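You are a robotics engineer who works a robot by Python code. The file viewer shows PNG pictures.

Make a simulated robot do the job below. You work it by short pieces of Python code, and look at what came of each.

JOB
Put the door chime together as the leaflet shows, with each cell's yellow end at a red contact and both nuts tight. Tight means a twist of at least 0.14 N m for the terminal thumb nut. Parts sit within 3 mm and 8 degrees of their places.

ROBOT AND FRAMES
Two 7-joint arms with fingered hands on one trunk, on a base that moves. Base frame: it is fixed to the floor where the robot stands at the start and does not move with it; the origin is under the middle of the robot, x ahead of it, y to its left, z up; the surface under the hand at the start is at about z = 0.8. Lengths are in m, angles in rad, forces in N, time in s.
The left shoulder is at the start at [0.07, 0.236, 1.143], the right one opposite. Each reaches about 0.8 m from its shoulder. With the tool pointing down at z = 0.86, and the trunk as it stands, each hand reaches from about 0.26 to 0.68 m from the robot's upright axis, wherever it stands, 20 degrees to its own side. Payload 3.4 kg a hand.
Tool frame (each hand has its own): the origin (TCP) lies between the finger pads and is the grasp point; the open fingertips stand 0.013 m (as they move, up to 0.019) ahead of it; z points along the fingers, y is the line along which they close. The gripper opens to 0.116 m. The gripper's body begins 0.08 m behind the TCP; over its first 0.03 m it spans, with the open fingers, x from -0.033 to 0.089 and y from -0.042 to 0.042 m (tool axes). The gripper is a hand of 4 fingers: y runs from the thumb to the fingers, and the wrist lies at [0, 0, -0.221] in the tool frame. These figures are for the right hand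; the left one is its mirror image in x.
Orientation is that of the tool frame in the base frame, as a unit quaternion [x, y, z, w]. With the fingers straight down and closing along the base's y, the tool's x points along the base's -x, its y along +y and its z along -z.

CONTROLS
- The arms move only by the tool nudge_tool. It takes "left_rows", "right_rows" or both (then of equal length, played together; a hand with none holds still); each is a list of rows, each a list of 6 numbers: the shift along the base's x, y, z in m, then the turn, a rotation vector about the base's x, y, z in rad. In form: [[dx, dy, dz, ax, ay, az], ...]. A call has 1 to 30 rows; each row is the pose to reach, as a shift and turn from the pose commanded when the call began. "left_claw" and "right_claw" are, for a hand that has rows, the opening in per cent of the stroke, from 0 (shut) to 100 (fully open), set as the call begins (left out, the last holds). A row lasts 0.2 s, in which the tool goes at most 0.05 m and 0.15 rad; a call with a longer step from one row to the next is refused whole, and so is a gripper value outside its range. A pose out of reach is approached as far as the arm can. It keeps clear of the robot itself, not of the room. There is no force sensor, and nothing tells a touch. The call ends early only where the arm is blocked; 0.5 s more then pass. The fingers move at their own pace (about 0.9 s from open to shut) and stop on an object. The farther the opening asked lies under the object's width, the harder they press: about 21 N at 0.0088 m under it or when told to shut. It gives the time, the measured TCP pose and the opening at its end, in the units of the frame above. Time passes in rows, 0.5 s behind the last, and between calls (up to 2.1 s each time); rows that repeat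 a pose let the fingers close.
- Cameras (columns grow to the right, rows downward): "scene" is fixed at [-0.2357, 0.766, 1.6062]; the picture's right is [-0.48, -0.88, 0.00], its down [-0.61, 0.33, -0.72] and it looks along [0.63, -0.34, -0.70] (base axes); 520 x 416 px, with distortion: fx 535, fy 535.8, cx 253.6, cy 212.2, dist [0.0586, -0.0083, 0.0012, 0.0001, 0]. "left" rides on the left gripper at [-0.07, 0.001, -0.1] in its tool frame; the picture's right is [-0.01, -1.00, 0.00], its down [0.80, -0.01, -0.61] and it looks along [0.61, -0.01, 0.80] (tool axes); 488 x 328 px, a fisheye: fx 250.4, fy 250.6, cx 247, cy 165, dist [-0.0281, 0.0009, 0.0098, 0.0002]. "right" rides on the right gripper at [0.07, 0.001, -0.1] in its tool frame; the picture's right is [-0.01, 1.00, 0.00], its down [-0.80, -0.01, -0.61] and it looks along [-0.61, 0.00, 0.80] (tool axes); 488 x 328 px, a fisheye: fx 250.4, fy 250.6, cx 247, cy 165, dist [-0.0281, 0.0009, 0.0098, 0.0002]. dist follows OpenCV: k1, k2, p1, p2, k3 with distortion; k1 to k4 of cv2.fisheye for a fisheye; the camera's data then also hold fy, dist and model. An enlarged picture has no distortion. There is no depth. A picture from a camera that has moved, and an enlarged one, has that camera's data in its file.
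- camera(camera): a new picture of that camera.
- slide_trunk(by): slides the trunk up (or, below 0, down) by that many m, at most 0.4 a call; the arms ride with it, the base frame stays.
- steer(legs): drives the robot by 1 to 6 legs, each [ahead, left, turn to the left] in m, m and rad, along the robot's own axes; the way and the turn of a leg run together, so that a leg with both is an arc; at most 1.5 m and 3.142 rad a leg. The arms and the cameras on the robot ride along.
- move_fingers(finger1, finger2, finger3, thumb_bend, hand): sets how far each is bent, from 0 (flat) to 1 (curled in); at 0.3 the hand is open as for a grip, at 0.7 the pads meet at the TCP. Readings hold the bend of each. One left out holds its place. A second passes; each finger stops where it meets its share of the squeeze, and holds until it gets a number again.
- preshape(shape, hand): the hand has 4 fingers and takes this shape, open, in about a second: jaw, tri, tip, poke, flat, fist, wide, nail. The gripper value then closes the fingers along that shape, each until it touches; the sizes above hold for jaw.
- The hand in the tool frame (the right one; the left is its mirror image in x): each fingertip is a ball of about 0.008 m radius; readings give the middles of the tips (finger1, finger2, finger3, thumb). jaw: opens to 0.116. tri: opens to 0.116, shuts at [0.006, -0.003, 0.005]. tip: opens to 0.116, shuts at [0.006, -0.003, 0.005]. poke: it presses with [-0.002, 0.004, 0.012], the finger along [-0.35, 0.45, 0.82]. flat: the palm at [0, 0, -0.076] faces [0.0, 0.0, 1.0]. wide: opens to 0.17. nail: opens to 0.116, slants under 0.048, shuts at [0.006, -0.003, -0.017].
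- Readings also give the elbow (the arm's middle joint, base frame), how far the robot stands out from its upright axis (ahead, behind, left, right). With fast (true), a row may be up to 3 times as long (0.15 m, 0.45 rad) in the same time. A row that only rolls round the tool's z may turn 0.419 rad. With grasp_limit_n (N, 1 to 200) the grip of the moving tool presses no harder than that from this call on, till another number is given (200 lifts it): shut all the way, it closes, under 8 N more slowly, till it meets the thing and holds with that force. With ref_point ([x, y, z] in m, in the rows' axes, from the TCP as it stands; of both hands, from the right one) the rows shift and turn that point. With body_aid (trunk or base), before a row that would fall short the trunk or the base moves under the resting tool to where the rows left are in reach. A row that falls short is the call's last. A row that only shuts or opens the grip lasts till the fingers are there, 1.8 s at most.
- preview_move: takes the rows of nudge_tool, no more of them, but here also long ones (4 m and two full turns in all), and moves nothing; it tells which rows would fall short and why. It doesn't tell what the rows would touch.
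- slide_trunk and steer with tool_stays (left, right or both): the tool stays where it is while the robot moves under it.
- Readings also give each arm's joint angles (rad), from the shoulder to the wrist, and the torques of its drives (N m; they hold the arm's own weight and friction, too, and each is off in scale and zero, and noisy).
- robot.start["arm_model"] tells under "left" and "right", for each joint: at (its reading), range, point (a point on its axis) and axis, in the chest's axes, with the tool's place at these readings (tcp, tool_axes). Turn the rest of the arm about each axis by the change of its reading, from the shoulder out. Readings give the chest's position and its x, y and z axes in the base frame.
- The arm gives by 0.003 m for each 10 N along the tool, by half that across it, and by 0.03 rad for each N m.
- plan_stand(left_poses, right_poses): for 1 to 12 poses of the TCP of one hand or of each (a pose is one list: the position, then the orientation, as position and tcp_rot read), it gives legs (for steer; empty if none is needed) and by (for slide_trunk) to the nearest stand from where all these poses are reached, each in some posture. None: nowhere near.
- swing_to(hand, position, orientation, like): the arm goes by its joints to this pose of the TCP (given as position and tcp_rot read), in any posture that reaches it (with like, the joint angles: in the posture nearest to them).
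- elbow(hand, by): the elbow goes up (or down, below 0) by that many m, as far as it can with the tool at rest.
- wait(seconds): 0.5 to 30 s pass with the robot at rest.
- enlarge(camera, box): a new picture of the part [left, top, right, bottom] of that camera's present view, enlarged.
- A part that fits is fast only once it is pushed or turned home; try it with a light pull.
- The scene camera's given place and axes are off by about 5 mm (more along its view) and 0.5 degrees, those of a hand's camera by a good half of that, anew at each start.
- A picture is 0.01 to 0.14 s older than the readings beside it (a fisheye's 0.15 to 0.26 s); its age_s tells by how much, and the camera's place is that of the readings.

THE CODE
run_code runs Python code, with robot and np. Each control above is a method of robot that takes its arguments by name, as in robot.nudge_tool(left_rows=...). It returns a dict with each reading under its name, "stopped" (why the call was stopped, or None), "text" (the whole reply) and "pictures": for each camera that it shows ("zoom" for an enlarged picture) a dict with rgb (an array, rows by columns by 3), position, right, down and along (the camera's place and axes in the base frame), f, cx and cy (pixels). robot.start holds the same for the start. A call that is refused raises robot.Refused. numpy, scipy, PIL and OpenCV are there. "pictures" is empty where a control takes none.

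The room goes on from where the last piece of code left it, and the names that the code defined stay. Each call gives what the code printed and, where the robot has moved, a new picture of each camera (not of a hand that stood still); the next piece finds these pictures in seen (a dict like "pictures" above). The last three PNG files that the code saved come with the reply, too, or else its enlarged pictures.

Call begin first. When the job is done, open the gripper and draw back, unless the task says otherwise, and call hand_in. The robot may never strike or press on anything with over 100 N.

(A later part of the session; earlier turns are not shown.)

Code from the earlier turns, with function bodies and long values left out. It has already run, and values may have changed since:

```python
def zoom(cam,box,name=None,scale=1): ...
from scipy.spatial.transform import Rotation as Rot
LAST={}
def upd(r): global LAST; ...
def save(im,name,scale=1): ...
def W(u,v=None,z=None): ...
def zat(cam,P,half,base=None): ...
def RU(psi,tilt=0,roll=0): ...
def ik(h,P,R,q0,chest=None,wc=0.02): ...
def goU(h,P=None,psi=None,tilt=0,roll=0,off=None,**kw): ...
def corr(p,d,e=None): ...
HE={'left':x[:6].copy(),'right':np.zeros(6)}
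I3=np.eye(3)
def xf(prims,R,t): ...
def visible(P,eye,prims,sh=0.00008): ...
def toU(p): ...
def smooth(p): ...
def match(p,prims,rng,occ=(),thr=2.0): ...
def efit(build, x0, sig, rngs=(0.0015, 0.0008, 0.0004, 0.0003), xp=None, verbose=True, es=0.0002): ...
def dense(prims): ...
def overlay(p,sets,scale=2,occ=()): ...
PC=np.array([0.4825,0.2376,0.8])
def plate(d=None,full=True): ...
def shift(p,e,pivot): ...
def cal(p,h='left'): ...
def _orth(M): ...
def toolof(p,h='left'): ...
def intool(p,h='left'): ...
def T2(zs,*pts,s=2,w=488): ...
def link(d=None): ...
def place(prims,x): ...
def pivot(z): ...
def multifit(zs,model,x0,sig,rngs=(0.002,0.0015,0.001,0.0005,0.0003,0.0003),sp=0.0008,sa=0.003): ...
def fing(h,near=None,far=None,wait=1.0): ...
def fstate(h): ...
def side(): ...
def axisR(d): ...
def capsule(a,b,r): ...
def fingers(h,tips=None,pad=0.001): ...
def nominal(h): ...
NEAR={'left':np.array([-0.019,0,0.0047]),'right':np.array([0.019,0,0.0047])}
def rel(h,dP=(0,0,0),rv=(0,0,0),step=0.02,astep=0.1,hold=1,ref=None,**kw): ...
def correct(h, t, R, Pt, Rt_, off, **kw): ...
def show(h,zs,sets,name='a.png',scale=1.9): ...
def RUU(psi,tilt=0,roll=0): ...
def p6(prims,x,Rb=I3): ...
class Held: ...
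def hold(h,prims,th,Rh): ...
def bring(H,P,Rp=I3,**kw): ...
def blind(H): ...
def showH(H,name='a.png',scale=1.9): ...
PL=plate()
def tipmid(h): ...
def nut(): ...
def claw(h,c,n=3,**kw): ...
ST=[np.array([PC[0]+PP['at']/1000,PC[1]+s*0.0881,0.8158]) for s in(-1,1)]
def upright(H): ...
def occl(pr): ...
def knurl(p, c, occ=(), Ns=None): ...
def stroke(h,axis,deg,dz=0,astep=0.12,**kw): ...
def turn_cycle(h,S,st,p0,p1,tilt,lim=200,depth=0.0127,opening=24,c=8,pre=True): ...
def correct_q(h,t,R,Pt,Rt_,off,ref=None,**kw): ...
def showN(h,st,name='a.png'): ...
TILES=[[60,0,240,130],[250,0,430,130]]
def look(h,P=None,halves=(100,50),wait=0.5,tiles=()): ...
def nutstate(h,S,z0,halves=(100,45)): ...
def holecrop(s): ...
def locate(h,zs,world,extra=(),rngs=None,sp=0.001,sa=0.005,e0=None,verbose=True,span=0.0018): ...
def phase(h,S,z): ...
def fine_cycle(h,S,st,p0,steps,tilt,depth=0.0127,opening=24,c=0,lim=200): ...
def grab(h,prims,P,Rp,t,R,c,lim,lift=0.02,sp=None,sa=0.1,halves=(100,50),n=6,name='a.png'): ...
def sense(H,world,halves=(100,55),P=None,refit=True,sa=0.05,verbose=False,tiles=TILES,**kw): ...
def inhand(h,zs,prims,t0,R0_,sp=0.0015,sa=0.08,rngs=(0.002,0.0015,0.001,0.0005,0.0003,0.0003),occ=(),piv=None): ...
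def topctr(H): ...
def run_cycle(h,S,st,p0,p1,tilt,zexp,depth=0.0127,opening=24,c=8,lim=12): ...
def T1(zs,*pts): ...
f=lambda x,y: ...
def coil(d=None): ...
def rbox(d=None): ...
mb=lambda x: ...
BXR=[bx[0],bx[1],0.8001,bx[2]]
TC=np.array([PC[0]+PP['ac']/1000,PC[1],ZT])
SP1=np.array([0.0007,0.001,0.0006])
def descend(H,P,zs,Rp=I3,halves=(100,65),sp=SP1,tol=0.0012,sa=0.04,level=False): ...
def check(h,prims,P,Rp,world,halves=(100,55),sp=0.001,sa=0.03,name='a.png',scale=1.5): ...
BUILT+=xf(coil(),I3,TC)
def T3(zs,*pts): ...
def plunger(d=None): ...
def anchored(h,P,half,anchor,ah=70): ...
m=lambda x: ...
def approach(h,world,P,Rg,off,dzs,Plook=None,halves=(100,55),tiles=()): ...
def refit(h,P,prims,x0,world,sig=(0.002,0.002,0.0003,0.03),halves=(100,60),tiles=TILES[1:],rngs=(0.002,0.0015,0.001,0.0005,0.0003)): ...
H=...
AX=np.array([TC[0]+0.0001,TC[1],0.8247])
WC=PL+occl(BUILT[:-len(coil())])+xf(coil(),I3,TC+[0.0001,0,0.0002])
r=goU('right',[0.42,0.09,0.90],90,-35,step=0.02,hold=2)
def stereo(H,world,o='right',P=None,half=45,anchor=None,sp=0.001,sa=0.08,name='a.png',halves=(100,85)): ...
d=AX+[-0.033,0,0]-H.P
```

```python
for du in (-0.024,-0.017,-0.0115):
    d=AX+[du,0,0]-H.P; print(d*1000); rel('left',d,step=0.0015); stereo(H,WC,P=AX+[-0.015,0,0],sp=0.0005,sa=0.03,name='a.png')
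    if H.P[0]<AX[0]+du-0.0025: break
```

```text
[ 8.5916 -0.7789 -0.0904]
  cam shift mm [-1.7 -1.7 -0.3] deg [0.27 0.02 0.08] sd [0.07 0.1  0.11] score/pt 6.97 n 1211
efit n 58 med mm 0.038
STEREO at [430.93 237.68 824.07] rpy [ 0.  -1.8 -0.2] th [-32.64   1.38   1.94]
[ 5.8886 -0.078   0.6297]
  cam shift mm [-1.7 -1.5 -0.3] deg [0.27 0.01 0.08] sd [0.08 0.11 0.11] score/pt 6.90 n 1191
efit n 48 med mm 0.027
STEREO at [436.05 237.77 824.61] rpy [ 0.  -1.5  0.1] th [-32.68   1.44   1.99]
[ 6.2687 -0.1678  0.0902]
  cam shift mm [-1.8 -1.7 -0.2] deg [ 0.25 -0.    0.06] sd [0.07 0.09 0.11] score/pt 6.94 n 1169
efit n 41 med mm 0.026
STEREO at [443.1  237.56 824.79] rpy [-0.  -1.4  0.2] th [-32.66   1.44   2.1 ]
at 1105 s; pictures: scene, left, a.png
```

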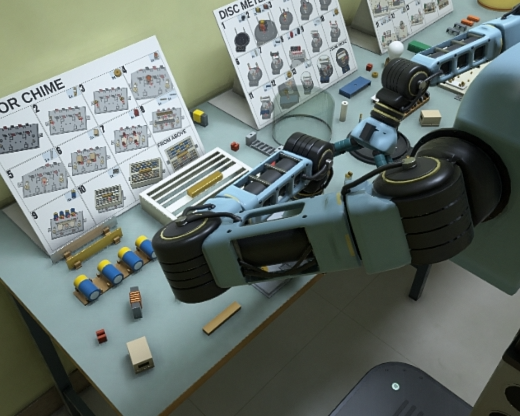

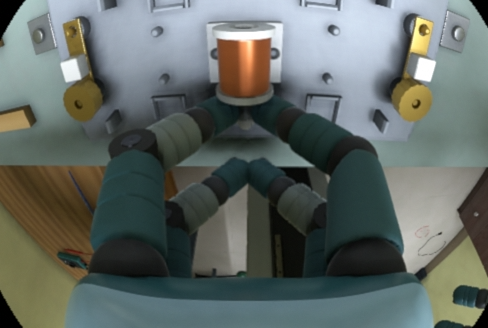

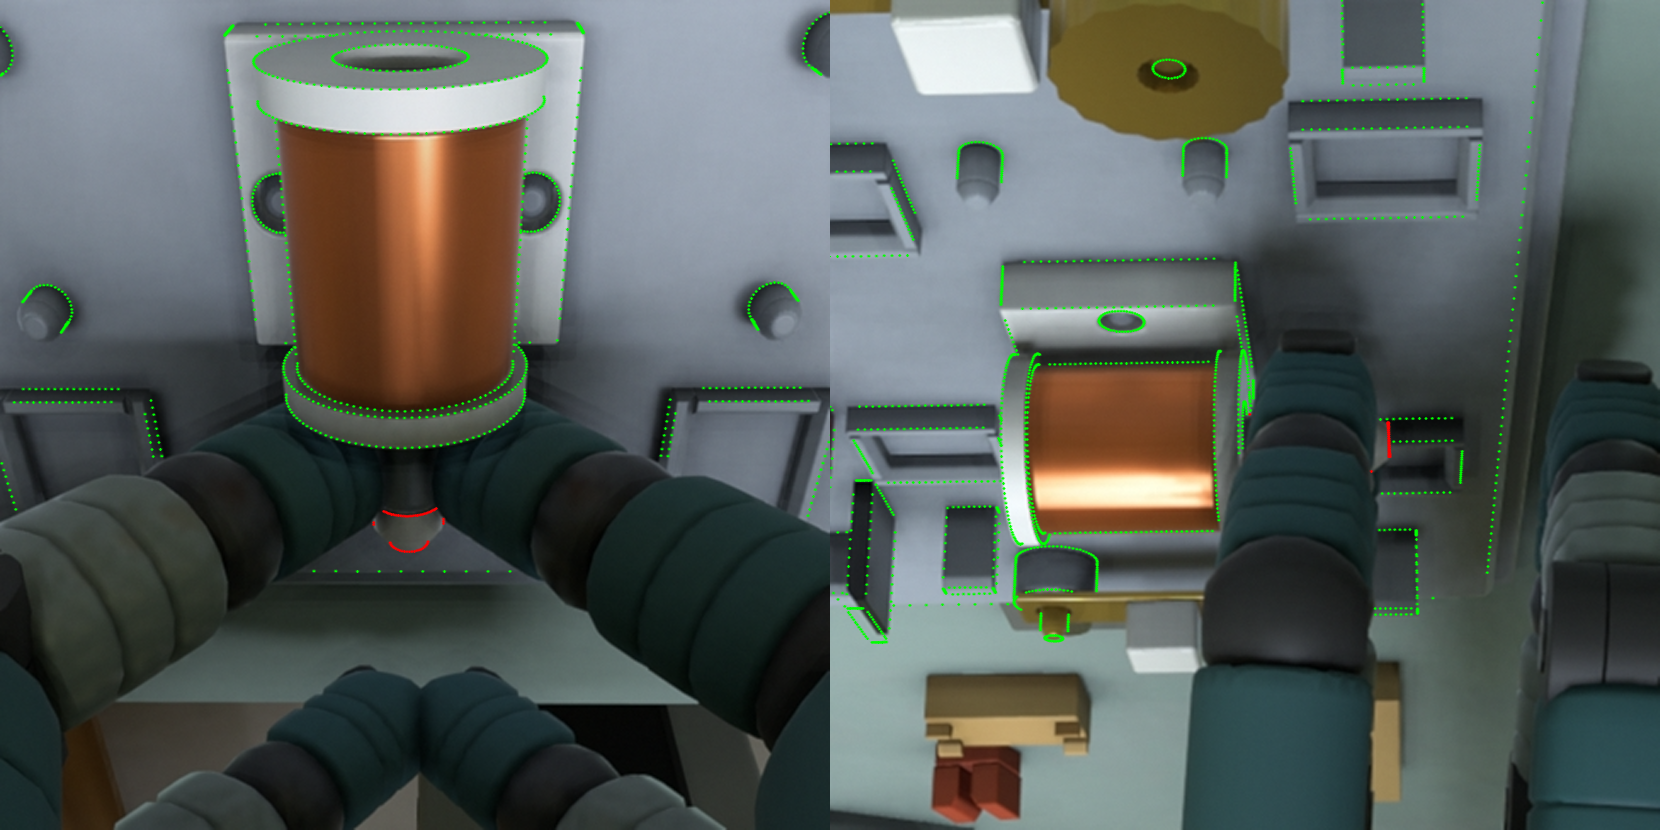

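```python
claw('left',14,4); rel('left',[-0.021,0,0],step=0.004)
z=zoom('scene',[160,132,205,177]); 
im=z['rgb']; save(im,'a.png',2.2); print(im.shape)
z6=zoom('scene',[80,156,100,176]); save(z6['rgb'],'b.png',1.5)
```

```text
(417, 520, 3)
at 1109 s; pictures: scene, left, a.png, b.png
```

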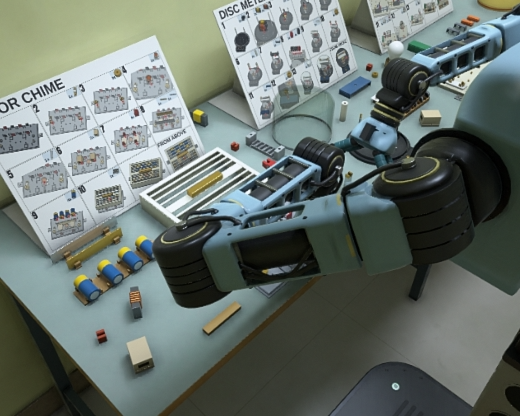

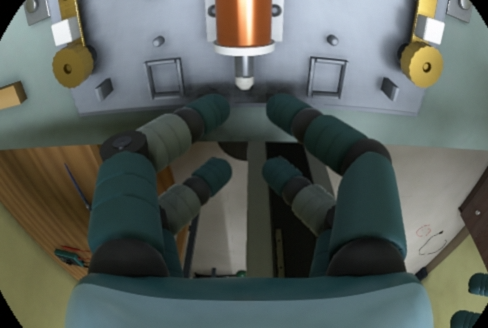

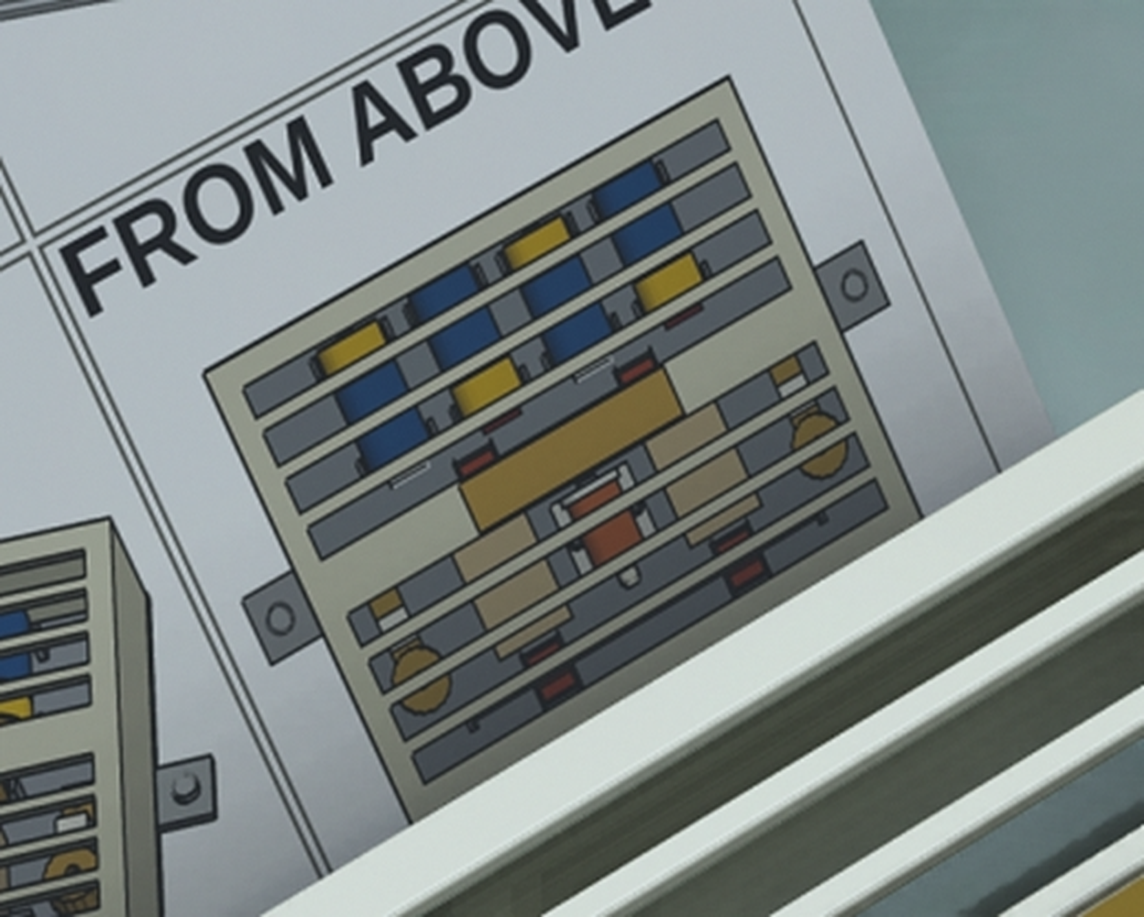

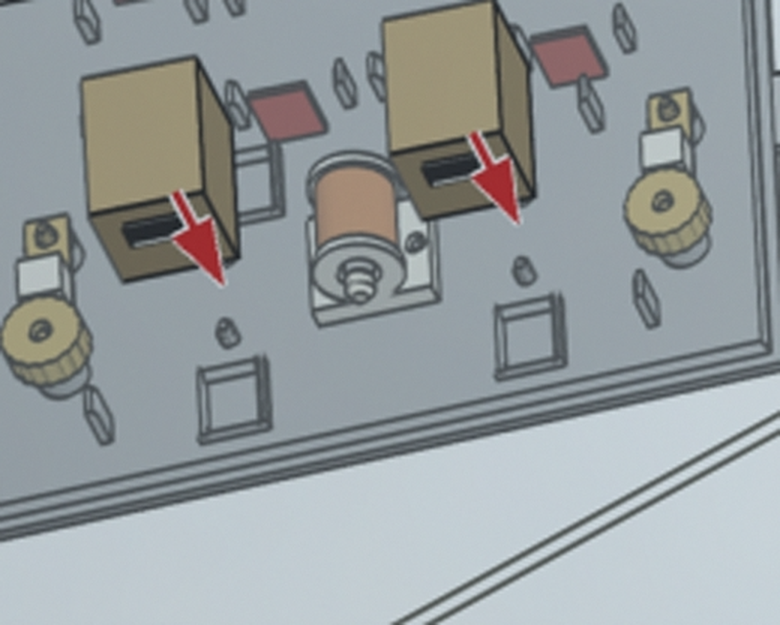

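```python
claw('left',2,5,grasp_limit_n=6)
def plpos(u0,name='a.png'):
    zs=look('left',AX+[-0.005,0,0],(100,85),tiles=TILES); zs,t,R=locate('left',zs,WC,verbose=False,sa=0.007); zs=zs[2:]; F=xf(fingers('left',pad=0),R,t)
    b=corr(nominal('right'),HE['right']); za=cal(zat('right',W(PC),85,b),'right'); zo=cal(zat('right',W(AX+[-0.005,0,0]),45,b),'right')
    q,_,_=locate('right',[za,zo],WC+F,sa=0.007,verbose=False); zo=q[1]; best=None
    for du in (-0.003,-0.0015,0,0.0015,0.003):
        f=lambda x:[(z,xf(plunger(),I3,x),F+occl(WC)) for z in zs+[zo]]
        x,sd=efit(f,[u0+du,AX[1],AX[2]-0.0003],[0.002,0.0003,0.0003],rngs=(0.001,0.0005,0.0003),verbose=False)
        sc=sum((m[3]).sum() for m in [match(p,pr,0.0002,oc) for p,pr,oc in f(x)])
        if best is None or sc>best[0]: best=(sc,x)
    x=best[1]; print('plunger',((x-AX)*1000).round(2),'pinch',((t+R@NEAR['left']-AX)*1000).round(2))
    sets=[(WC,(0,255,0)),(xf(plunger(),I3,x),(255,0,0))]; save(np.hstack([overlay(zs[-1],sets,1.7,F),overlay(zo,sets,1.7,F)]),name); return x,t+R@NEAR['left']
x,pn=plpos(AX[0]-0.0107)
rel('left',[AX[0]-0.035-pn[0],AX[1]-pn[1],AX[2]+0.0008-pn[2]],step=0.0015); x,pn=plpos(AX[0]-0.0055)
```

```text
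plunger [-10.6   -0.03  -0.23] pinch [-46.09  -1.58  -1.06]
plunger [-7.11  0.66 -0.17] pinch [-35.66   0.91   0.42]
at 1113 s; pictures: scene, left, a.png
```

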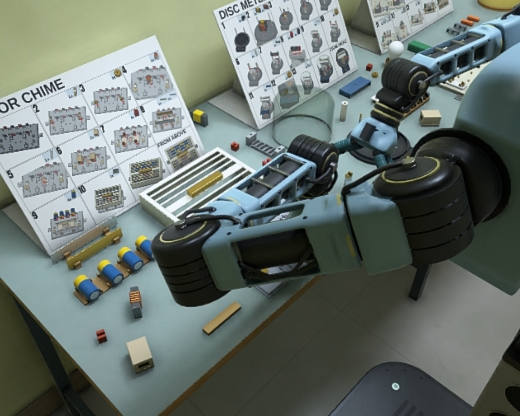

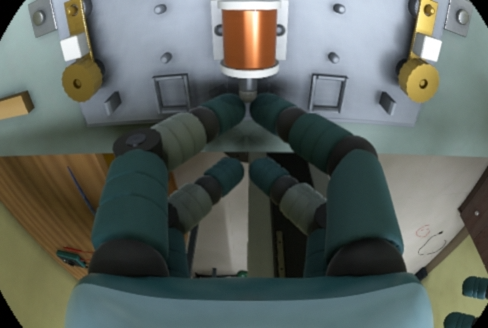

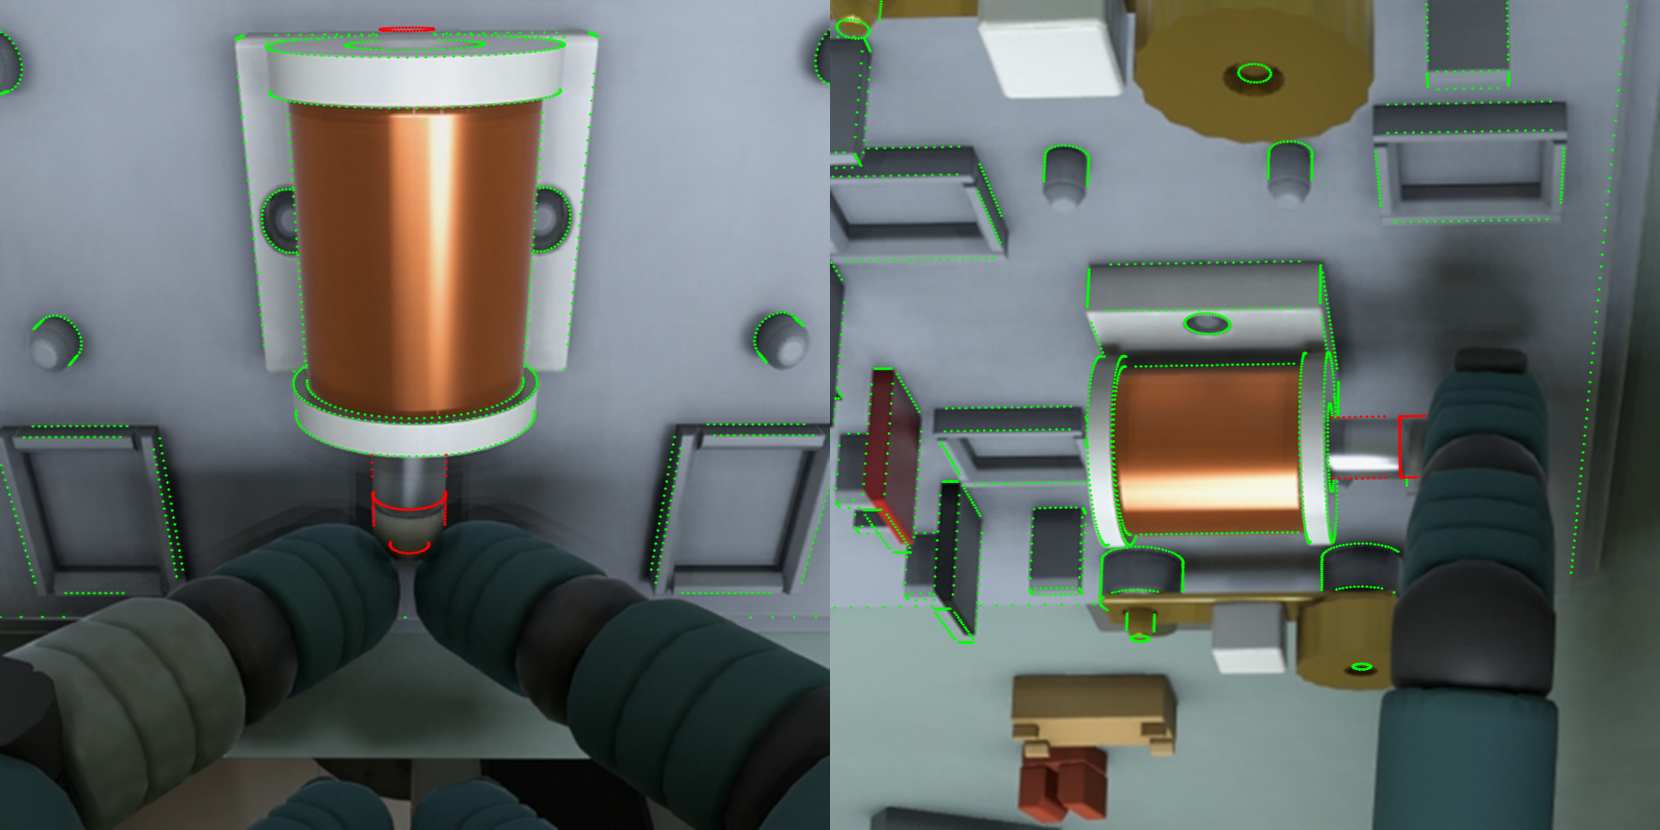

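```python
import inspect, time
rel('left',[0.004,0,0],step=0.0015)
x,pp=plpos(AX[0]-0.0035)
print(LAST['left_torques'] if 'left_torques' in LAST else [k for k in LAST.keys()])
```

```text
plunger [-4.27  0.42 -0.46] pinch [-31.38   0.51   1.19]
['stopped', 'text', 'time_s', 'left_position', 'left_tcp_rot', 'left_width', 'left_shape', 'left_bend', 'left_fingertips', 'left_joint angles', 'left_joint torques', 'left_elbow', 'right_position', 'right_tcp_rot', 'right_width', 'right_shape', 'right_bend', 'right_fingertips', 'right_joint angles', 'right_joint torques', 'right_elbow', 'trunk travel left (down, up)', 'robot x, y, heading', 'stands out', 'chest position', 'chest axes', 'pictures']
at 1115 s; pictures: scene, left, a.png
```

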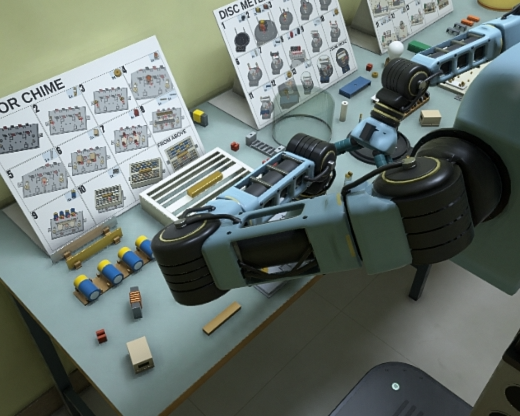

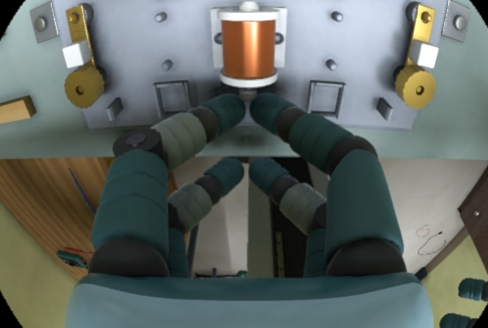

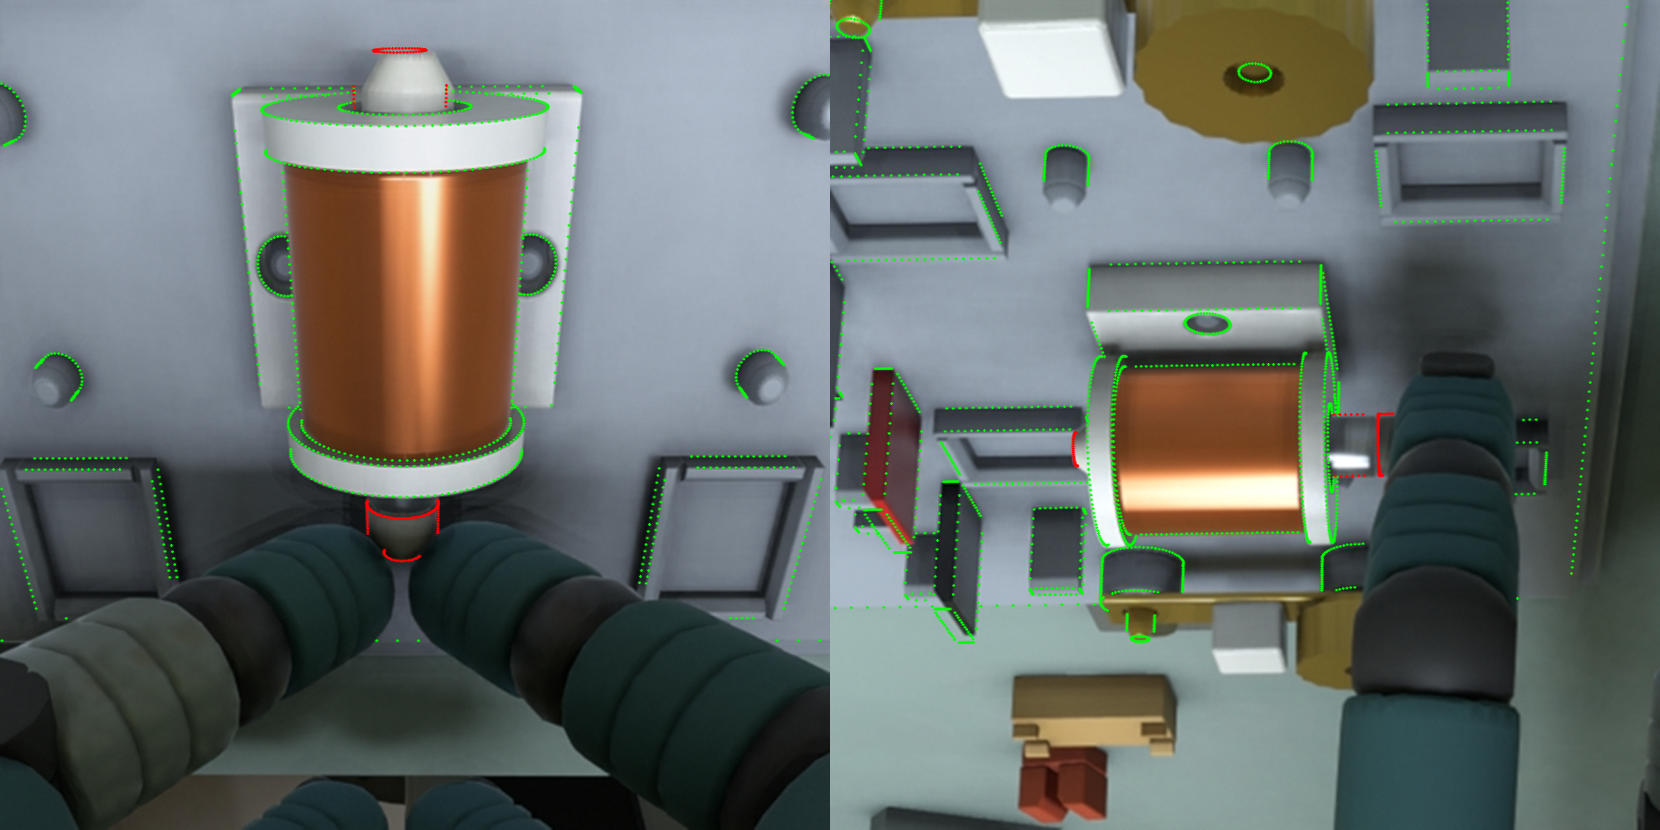

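```python
rel('left',[0.003,0,0],step=0.001)
x,pp=plpos(AX[0]-0.0013)
print(np.round(LAST['left_joint torques'],2))
```

```text
plunger [-1.1  -0.27 -0.27] pinch [-28.26   0.42   0.92]
[8.16 0.86 4.7  3.31 0.2  0.09 0.09]
at 1116 s; pictures: scene, left, a.png
```

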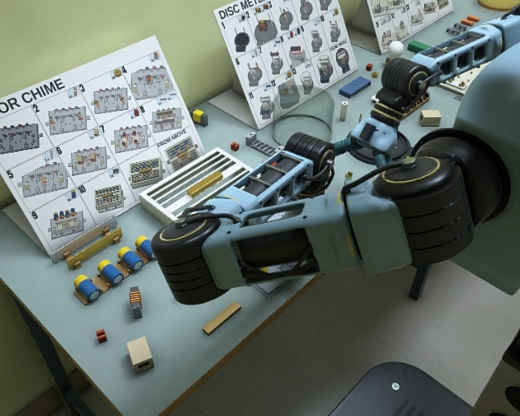

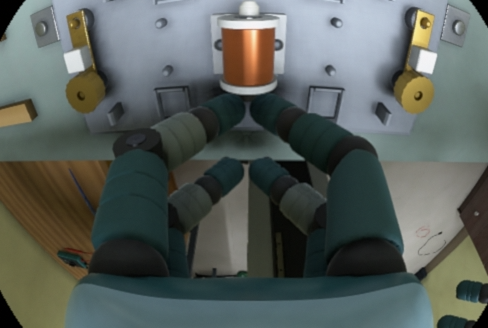

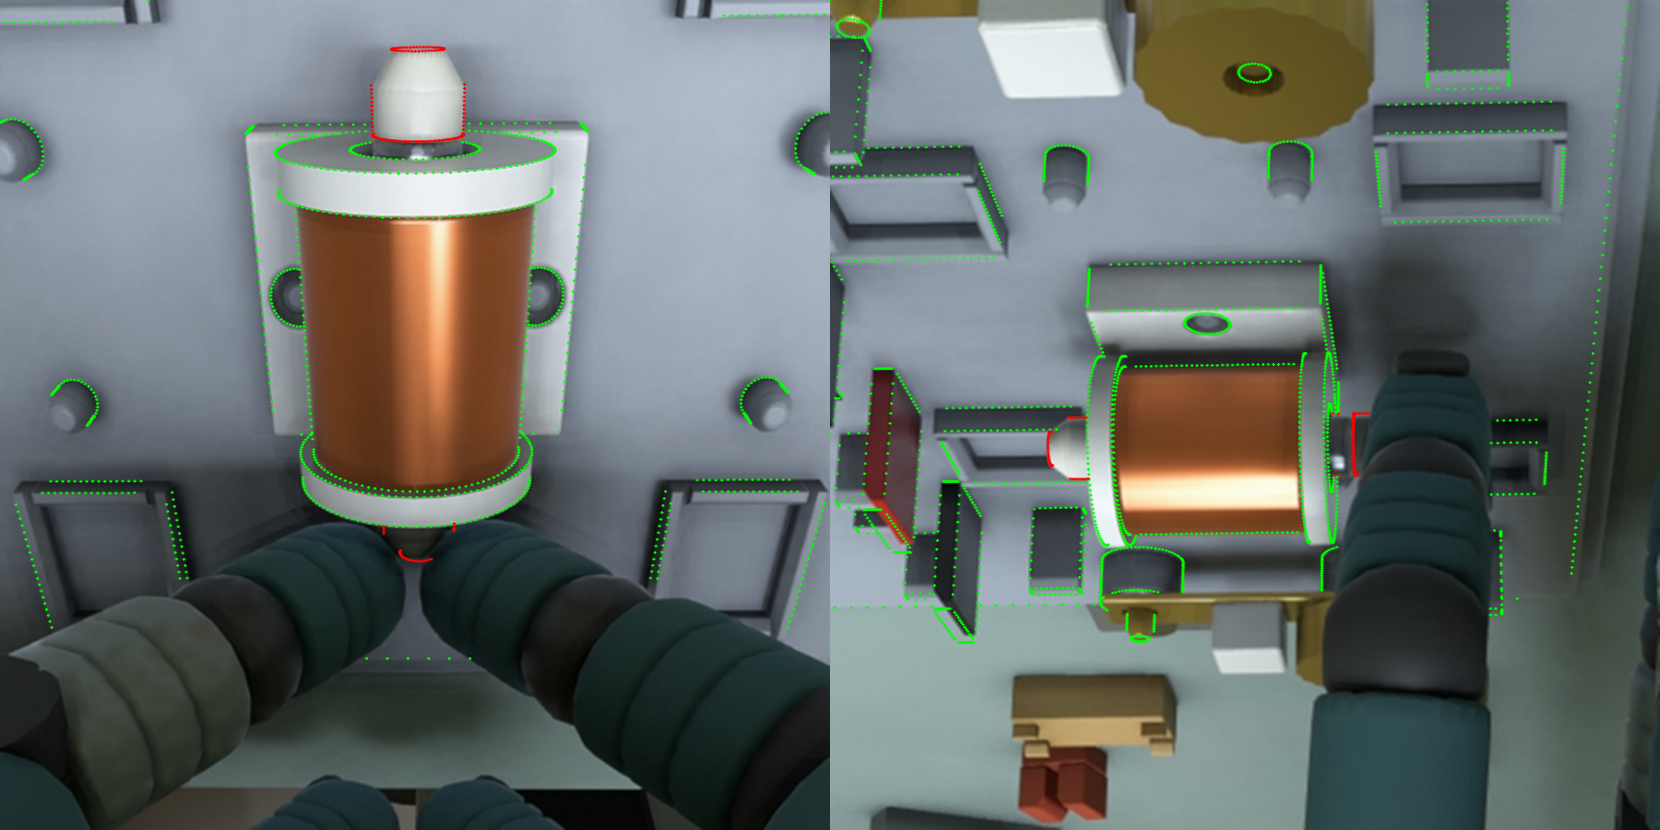

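```python
rel('left',[0.0011,0,0],step=0.0006,hold=2)
x,pp=plpos(AX[0],'b.png')
rel('left',[-0.008,0,0],step=0.003)
x,pp=plpos(AX[0])
```

```text
plunger [-0.37 -0.22 -0.31] pinch [-27.41   0.17   0.57]
plunger [-0.42 -0.12 -0.36] pinch [-35.23   0.27   0.64]
at 1119 s; pictures: scene, left, b.png, a.png
```

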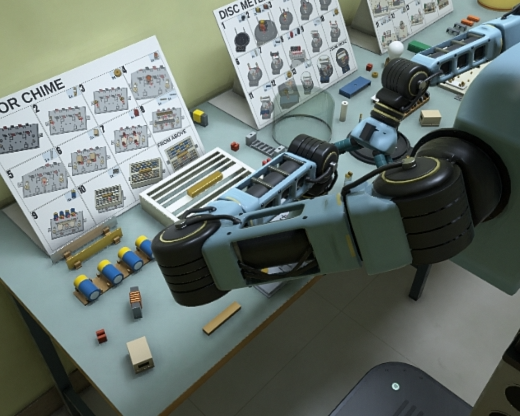

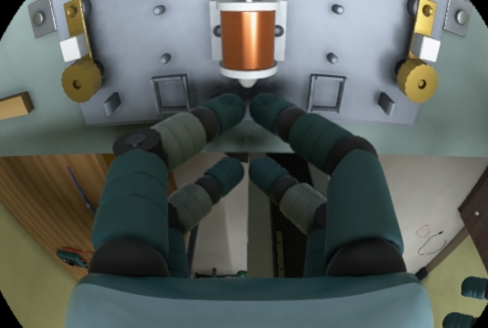

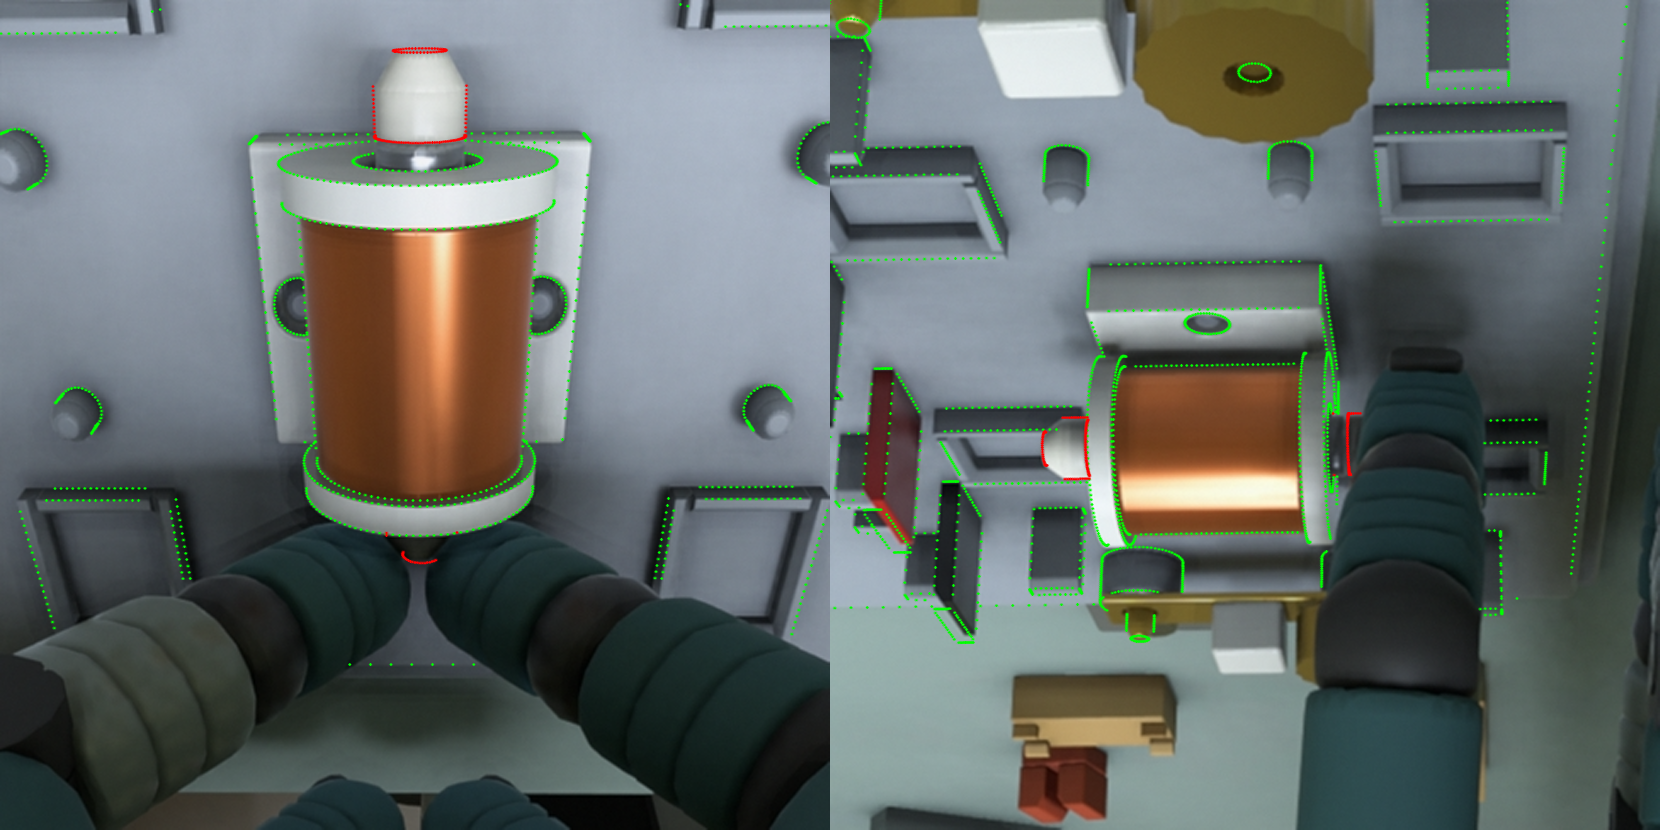

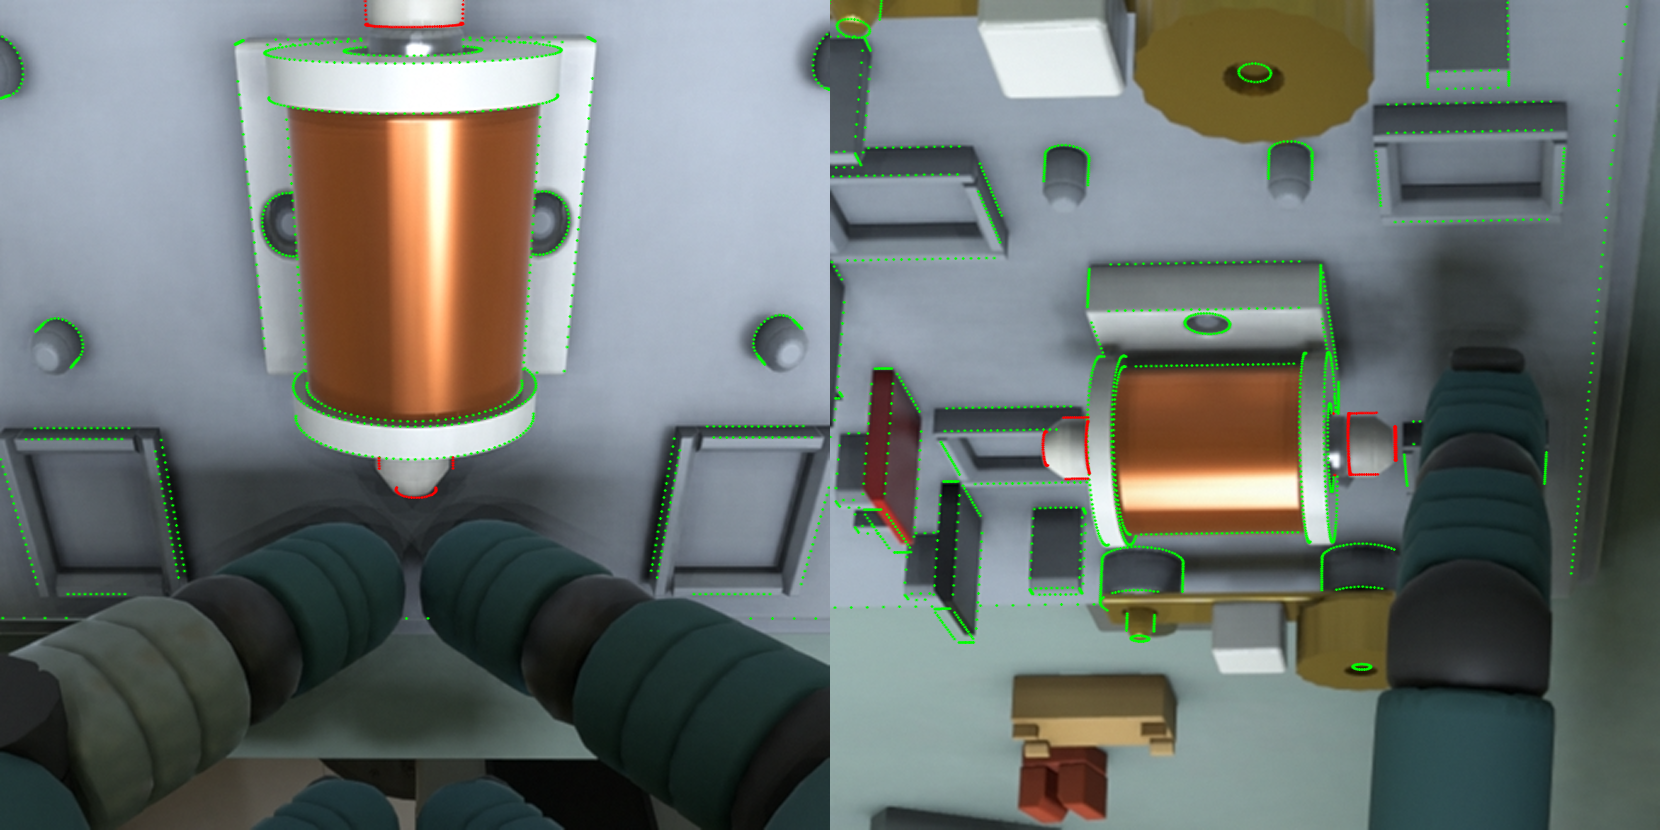

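```python
rel('left',[0,0,0.06],step=0.015)
BUILT=BUILT+xf(plunger(),I3,AX+[-0.0004,0,-0.0003]); WORLD=PL+occl(BUILT)
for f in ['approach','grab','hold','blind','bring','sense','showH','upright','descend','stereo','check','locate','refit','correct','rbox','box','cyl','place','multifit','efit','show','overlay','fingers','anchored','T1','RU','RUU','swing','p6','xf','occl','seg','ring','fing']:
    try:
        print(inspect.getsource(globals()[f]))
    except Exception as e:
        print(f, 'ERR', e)
print(TILES,SP1,NEAR)
```

```text
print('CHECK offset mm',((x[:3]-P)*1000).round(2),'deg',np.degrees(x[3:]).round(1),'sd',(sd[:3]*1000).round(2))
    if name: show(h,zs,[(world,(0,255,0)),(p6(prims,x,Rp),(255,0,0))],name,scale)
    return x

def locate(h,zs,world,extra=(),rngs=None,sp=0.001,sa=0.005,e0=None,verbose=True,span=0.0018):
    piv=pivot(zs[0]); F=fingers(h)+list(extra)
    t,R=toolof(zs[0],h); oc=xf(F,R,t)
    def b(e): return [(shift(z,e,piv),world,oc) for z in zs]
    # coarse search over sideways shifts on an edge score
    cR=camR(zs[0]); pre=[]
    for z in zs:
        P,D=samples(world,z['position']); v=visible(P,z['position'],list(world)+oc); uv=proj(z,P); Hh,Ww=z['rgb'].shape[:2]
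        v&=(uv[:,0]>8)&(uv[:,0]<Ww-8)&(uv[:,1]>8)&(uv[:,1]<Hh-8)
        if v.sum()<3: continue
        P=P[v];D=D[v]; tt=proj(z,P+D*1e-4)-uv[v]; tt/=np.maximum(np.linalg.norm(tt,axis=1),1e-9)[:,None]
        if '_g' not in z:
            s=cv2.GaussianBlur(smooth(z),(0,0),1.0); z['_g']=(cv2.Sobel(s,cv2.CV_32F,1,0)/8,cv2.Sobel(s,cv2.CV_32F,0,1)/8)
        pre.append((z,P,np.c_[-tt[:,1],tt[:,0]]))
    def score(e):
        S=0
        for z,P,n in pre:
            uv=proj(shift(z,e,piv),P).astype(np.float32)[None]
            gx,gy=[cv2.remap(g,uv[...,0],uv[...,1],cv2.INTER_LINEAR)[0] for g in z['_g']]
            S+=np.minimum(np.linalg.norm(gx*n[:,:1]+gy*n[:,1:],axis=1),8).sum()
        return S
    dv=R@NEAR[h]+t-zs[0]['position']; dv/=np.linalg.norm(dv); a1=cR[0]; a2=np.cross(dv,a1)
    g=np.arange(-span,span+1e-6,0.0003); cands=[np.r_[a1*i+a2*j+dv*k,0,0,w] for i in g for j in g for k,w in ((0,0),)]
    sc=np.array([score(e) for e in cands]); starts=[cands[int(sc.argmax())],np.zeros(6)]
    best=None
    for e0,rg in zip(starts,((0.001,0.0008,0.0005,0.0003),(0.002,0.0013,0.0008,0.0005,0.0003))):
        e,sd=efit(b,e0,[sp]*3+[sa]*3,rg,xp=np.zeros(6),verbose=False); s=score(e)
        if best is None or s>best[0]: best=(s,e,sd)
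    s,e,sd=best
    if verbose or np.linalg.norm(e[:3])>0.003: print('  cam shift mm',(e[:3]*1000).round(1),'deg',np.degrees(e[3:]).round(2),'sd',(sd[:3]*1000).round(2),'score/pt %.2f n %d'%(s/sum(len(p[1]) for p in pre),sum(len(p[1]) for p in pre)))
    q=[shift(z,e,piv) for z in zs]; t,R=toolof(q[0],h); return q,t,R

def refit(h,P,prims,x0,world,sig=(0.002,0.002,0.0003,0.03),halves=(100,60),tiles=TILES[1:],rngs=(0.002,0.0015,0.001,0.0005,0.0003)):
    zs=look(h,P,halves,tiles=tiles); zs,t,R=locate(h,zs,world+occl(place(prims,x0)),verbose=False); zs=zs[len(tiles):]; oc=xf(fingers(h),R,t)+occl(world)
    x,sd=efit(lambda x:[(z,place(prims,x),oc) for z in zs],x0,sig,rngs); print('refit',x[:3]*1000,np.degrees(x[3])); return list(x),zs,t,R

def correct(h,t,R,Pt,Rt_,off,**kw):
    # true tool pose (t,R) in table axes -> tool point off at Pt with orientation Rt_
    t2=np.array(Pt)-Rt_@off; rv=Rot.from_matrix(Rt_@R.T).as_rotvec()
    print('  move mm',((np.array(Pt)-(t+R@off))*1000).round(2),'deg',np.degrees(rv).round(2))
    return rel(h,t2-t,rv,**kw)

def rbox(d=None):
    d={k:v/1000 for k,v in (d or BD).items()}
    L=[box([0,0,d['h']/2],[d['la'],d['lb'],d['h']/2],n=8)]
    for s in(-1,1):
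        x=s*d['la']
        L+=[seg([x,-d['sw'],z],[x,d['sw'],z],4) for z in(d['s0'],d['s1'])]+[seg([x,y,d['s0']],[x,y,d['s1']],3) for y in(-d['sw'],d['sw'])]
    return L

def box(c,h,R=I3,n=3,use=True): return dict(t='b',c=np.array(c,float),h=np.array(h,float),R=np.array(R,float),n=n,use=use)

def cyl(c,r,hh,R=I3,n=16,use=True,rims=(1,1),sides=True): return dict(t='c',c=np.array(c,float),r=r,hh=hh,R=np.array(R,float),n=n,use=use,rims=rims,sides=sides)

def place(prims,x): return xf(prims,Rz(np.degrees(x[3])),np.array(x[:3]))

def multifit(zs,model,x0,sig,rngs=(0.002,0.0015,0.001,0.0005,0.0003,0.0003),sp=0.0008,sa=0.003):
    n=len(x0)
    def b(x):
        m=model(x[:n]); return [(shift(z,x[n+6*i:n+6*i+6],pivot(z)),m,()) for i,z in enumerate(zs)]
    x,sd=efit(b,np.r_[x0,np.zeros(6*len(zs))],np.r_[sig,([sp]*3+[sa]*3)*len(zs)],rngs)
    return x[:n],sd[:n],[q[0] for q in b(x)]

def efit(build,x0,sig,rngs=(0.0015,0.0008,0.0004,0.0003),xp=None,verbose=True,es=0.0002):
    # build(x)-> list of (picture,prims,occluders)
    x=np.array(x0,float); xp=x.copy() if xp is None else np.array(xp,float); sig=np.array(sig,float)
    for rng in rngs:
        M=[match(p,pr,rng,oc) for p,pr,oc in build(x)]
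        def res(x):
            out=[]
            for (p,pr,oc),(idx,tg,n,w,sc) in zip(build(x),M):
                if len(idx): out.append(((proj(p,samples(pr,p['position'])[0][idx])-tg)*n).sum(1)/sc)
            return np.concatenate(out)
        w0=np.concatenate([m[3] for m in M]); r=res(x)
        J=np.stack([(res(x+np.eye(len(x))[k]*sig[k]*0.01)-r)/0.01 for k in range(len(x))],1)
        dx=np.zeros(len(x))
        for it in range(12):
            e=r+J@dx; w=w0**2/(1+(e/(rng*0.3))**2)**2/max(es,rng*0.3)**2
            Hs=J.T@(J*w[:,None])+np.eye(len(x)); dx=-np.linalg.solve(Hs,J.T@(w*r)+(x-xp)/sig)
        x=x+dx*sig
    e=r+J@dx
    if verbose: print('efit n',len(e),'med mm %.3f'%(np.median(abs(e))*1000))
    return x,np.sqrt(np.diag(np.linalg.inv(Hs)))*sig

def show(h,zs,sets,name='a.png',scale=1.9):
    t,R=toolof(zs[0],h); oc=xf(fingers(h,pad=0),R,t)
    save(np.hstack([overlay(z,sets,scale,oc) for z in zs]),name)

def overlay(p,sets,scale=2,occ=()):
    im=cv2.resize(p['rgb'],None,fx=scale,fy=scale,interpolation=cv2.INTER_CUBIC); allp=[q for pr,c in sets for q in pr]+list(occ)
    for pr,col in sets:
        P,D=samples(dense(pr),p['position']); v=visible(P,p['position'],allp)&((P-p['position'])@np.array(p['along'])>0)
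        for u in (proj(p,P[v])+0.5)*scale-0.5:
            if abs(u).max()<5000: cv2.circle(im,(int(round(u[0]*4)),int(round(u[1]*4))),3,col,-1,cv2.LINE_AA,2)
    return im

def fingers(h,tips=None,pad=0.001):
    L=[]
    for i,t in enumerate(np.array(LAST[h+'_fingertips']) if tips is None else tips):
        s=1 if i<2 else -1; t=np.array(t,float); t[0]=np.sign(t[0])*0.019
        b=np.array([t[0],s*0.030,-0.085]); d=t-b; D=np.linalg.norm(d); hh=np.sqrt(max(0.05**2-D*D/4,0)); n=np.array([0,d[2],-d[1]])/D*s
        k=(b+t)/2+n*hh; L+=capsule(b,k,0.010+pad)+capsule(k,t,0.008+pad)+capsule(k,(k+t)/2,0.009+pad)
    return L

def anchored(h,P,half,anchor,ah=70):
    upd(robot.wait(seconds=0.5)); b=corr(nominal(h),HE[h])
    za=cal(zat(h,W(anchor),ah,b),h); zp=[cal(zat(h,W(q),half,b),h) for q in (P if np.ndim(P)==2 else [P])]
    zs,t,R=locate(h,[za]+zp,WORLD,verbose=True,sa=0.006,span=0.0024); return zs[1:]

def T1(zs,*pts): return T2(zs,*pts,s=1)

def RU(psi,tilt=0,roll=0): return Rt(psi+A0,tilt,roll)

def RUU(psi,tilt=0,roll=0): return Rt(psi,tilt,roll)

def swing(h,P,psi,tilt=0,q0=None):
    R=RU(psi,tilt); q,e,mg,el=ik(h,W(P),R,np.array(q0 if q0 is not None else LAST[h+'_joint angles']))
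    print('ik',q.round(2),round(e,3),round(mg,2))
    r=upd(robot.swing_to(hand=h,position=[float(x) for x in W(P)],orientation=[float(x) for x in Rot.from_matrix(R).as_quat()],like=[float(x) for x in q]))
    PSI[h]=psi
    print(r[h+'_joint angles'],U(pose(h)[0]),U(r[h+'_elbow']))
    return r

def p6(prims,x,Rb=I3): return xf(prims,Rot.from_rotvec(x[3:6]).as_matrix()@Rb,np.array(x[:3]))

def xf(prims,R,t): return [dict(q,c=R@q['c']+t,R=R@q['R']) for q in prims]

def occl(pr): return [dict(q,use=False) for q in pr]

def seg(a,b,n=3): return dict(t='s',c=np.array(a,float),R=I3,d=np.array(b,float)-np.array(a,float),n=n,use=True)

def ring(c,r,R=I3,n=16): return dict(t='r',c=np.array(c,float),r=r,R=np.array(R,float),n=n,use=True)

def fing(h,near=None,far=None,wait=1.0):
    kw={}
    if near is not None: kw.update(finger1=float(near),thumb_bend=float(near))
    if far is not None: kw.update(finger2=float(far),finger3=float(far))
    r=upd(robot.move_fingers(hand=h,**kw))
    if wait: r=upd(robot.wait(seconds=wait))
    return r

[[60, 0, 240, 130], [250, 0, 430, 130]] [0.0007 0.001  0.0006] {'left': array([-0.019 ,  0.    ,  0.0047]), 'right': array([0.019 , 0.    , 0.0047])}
at 1120 s; pictures: scene, left
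```

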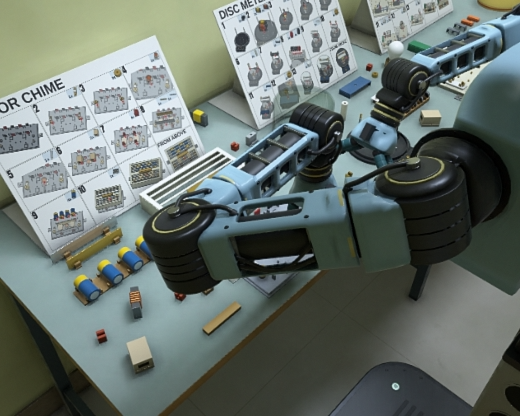

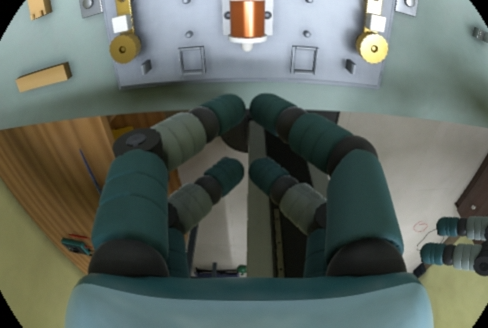

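```python
print(np.round(ST,4))
goU('left',[0.44,0.36,0.97],0); goU('left',[0.46,0.53,0.97],0)
goU('right',[0.44,0,0.97],90,0)
upd(robot.preshape(shape='tip',hand='right')); claw('right',55,4,grasp_limit_n=12); fstate('right')
for P,psi in (([0.4537,0.1956-0.019,0.84],270),([0.47,-0.33,0.84],134.5),([0.4537,0.1956+0.019,0.84],90)):
    q,e,mg,el=ik('right',W(P),RU(psi,-15),np.array(LAST['right_joint angles'])); print(psi,q.round(2),round(e,4),round(mg,2))
goU('right',[0.44,-0.15,0.98],134.5,0)
goU('right',[0.47,-0.329,0.93],134.5,-15)
print(LAST['right_joint angles'])
```

```text
[[0.4397 0.1495 0.8158]
 [0.4397 0.3257 0.8158]]
w 0.064 [0.48, 0.48, 0.48, 0.48] [[18.9, 39.4, 5.2], [-19.4, 40.2, 4.8], [-19.5, -40.1, 5.1], [17.5, -40.2, 4.2]]
270 [ 1.45 -0.07 -1.89  1.48 -1.66  1.52 -1.56] 0.0002 0.33
134.5 [ 0.96  1.41 -1.3   1.5  -1.44  1.41 -0.74] 0.0001 0.6
90 [ 1.27  0.25 -1.71  1.75 -1.89  1.16  1.55] 0.0001 0.65
  go err mm [ 2.6 -0.5 -2.3] deg [-0.3  0.  -0.2]
[1.332, 1.501, -1.466, 1.599, -1.391, 1.602, -0.686]
at 1134 s; pictures: scene, right, left
```

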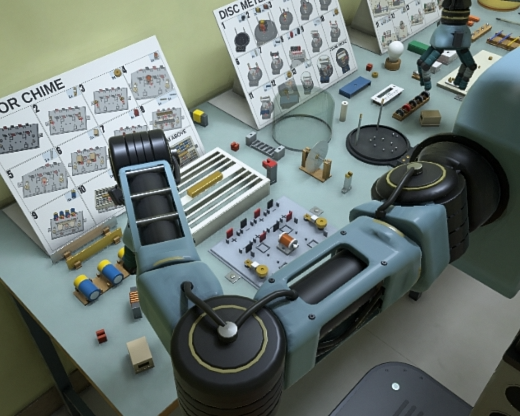

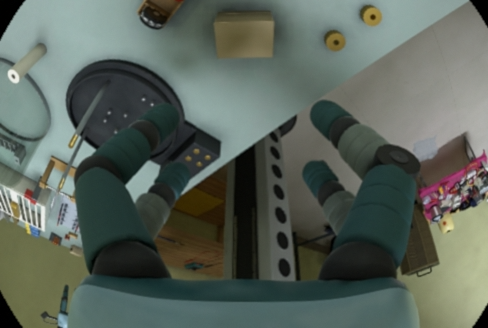

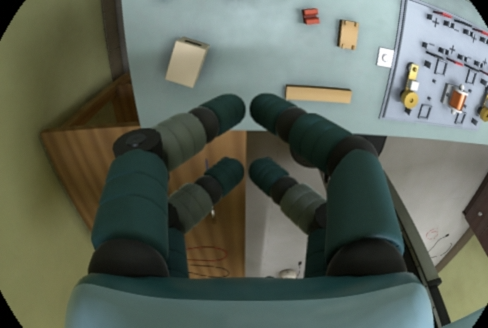

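```python
h='right'; WB=place(rbox(),BXR); Pg=np.array(BXR[:3])+[0,0,0.0252]; Rg=RUU(np.degrees(BXR[3])+90,-15)
goU(h,Pg+[0,0,0.05],134.5,-15,off=NEAR[h])
zs,t,R=approach(h,WB,Pg,Rg,NEAR[h],[0.03,0.015,None],Plook=np.array(BXR[:3])+[0,0,0.015],halves=(110,75))
show(h,zs,[(WB,(255,0,0))],scale=1.6)
```

```text
cam shift mm [ 0.6 -0.7 -0.8] deg [-0.05 -0.04 -0.03] sd [0.29 0.27 0.21] score/pt 5.98 n 112
  move mm [  0.87  -0.17 -21.38] deg [-0.12  0.19  0.21]
  move mm [  2.08  -1.53 -15.04] deg [-0.23  0.11 -0.34]
AT [ 1.94 -1.53 14.94] [-0.   0.3 -0.3]
at 1138 s; pictures: scene, right, a.png
```

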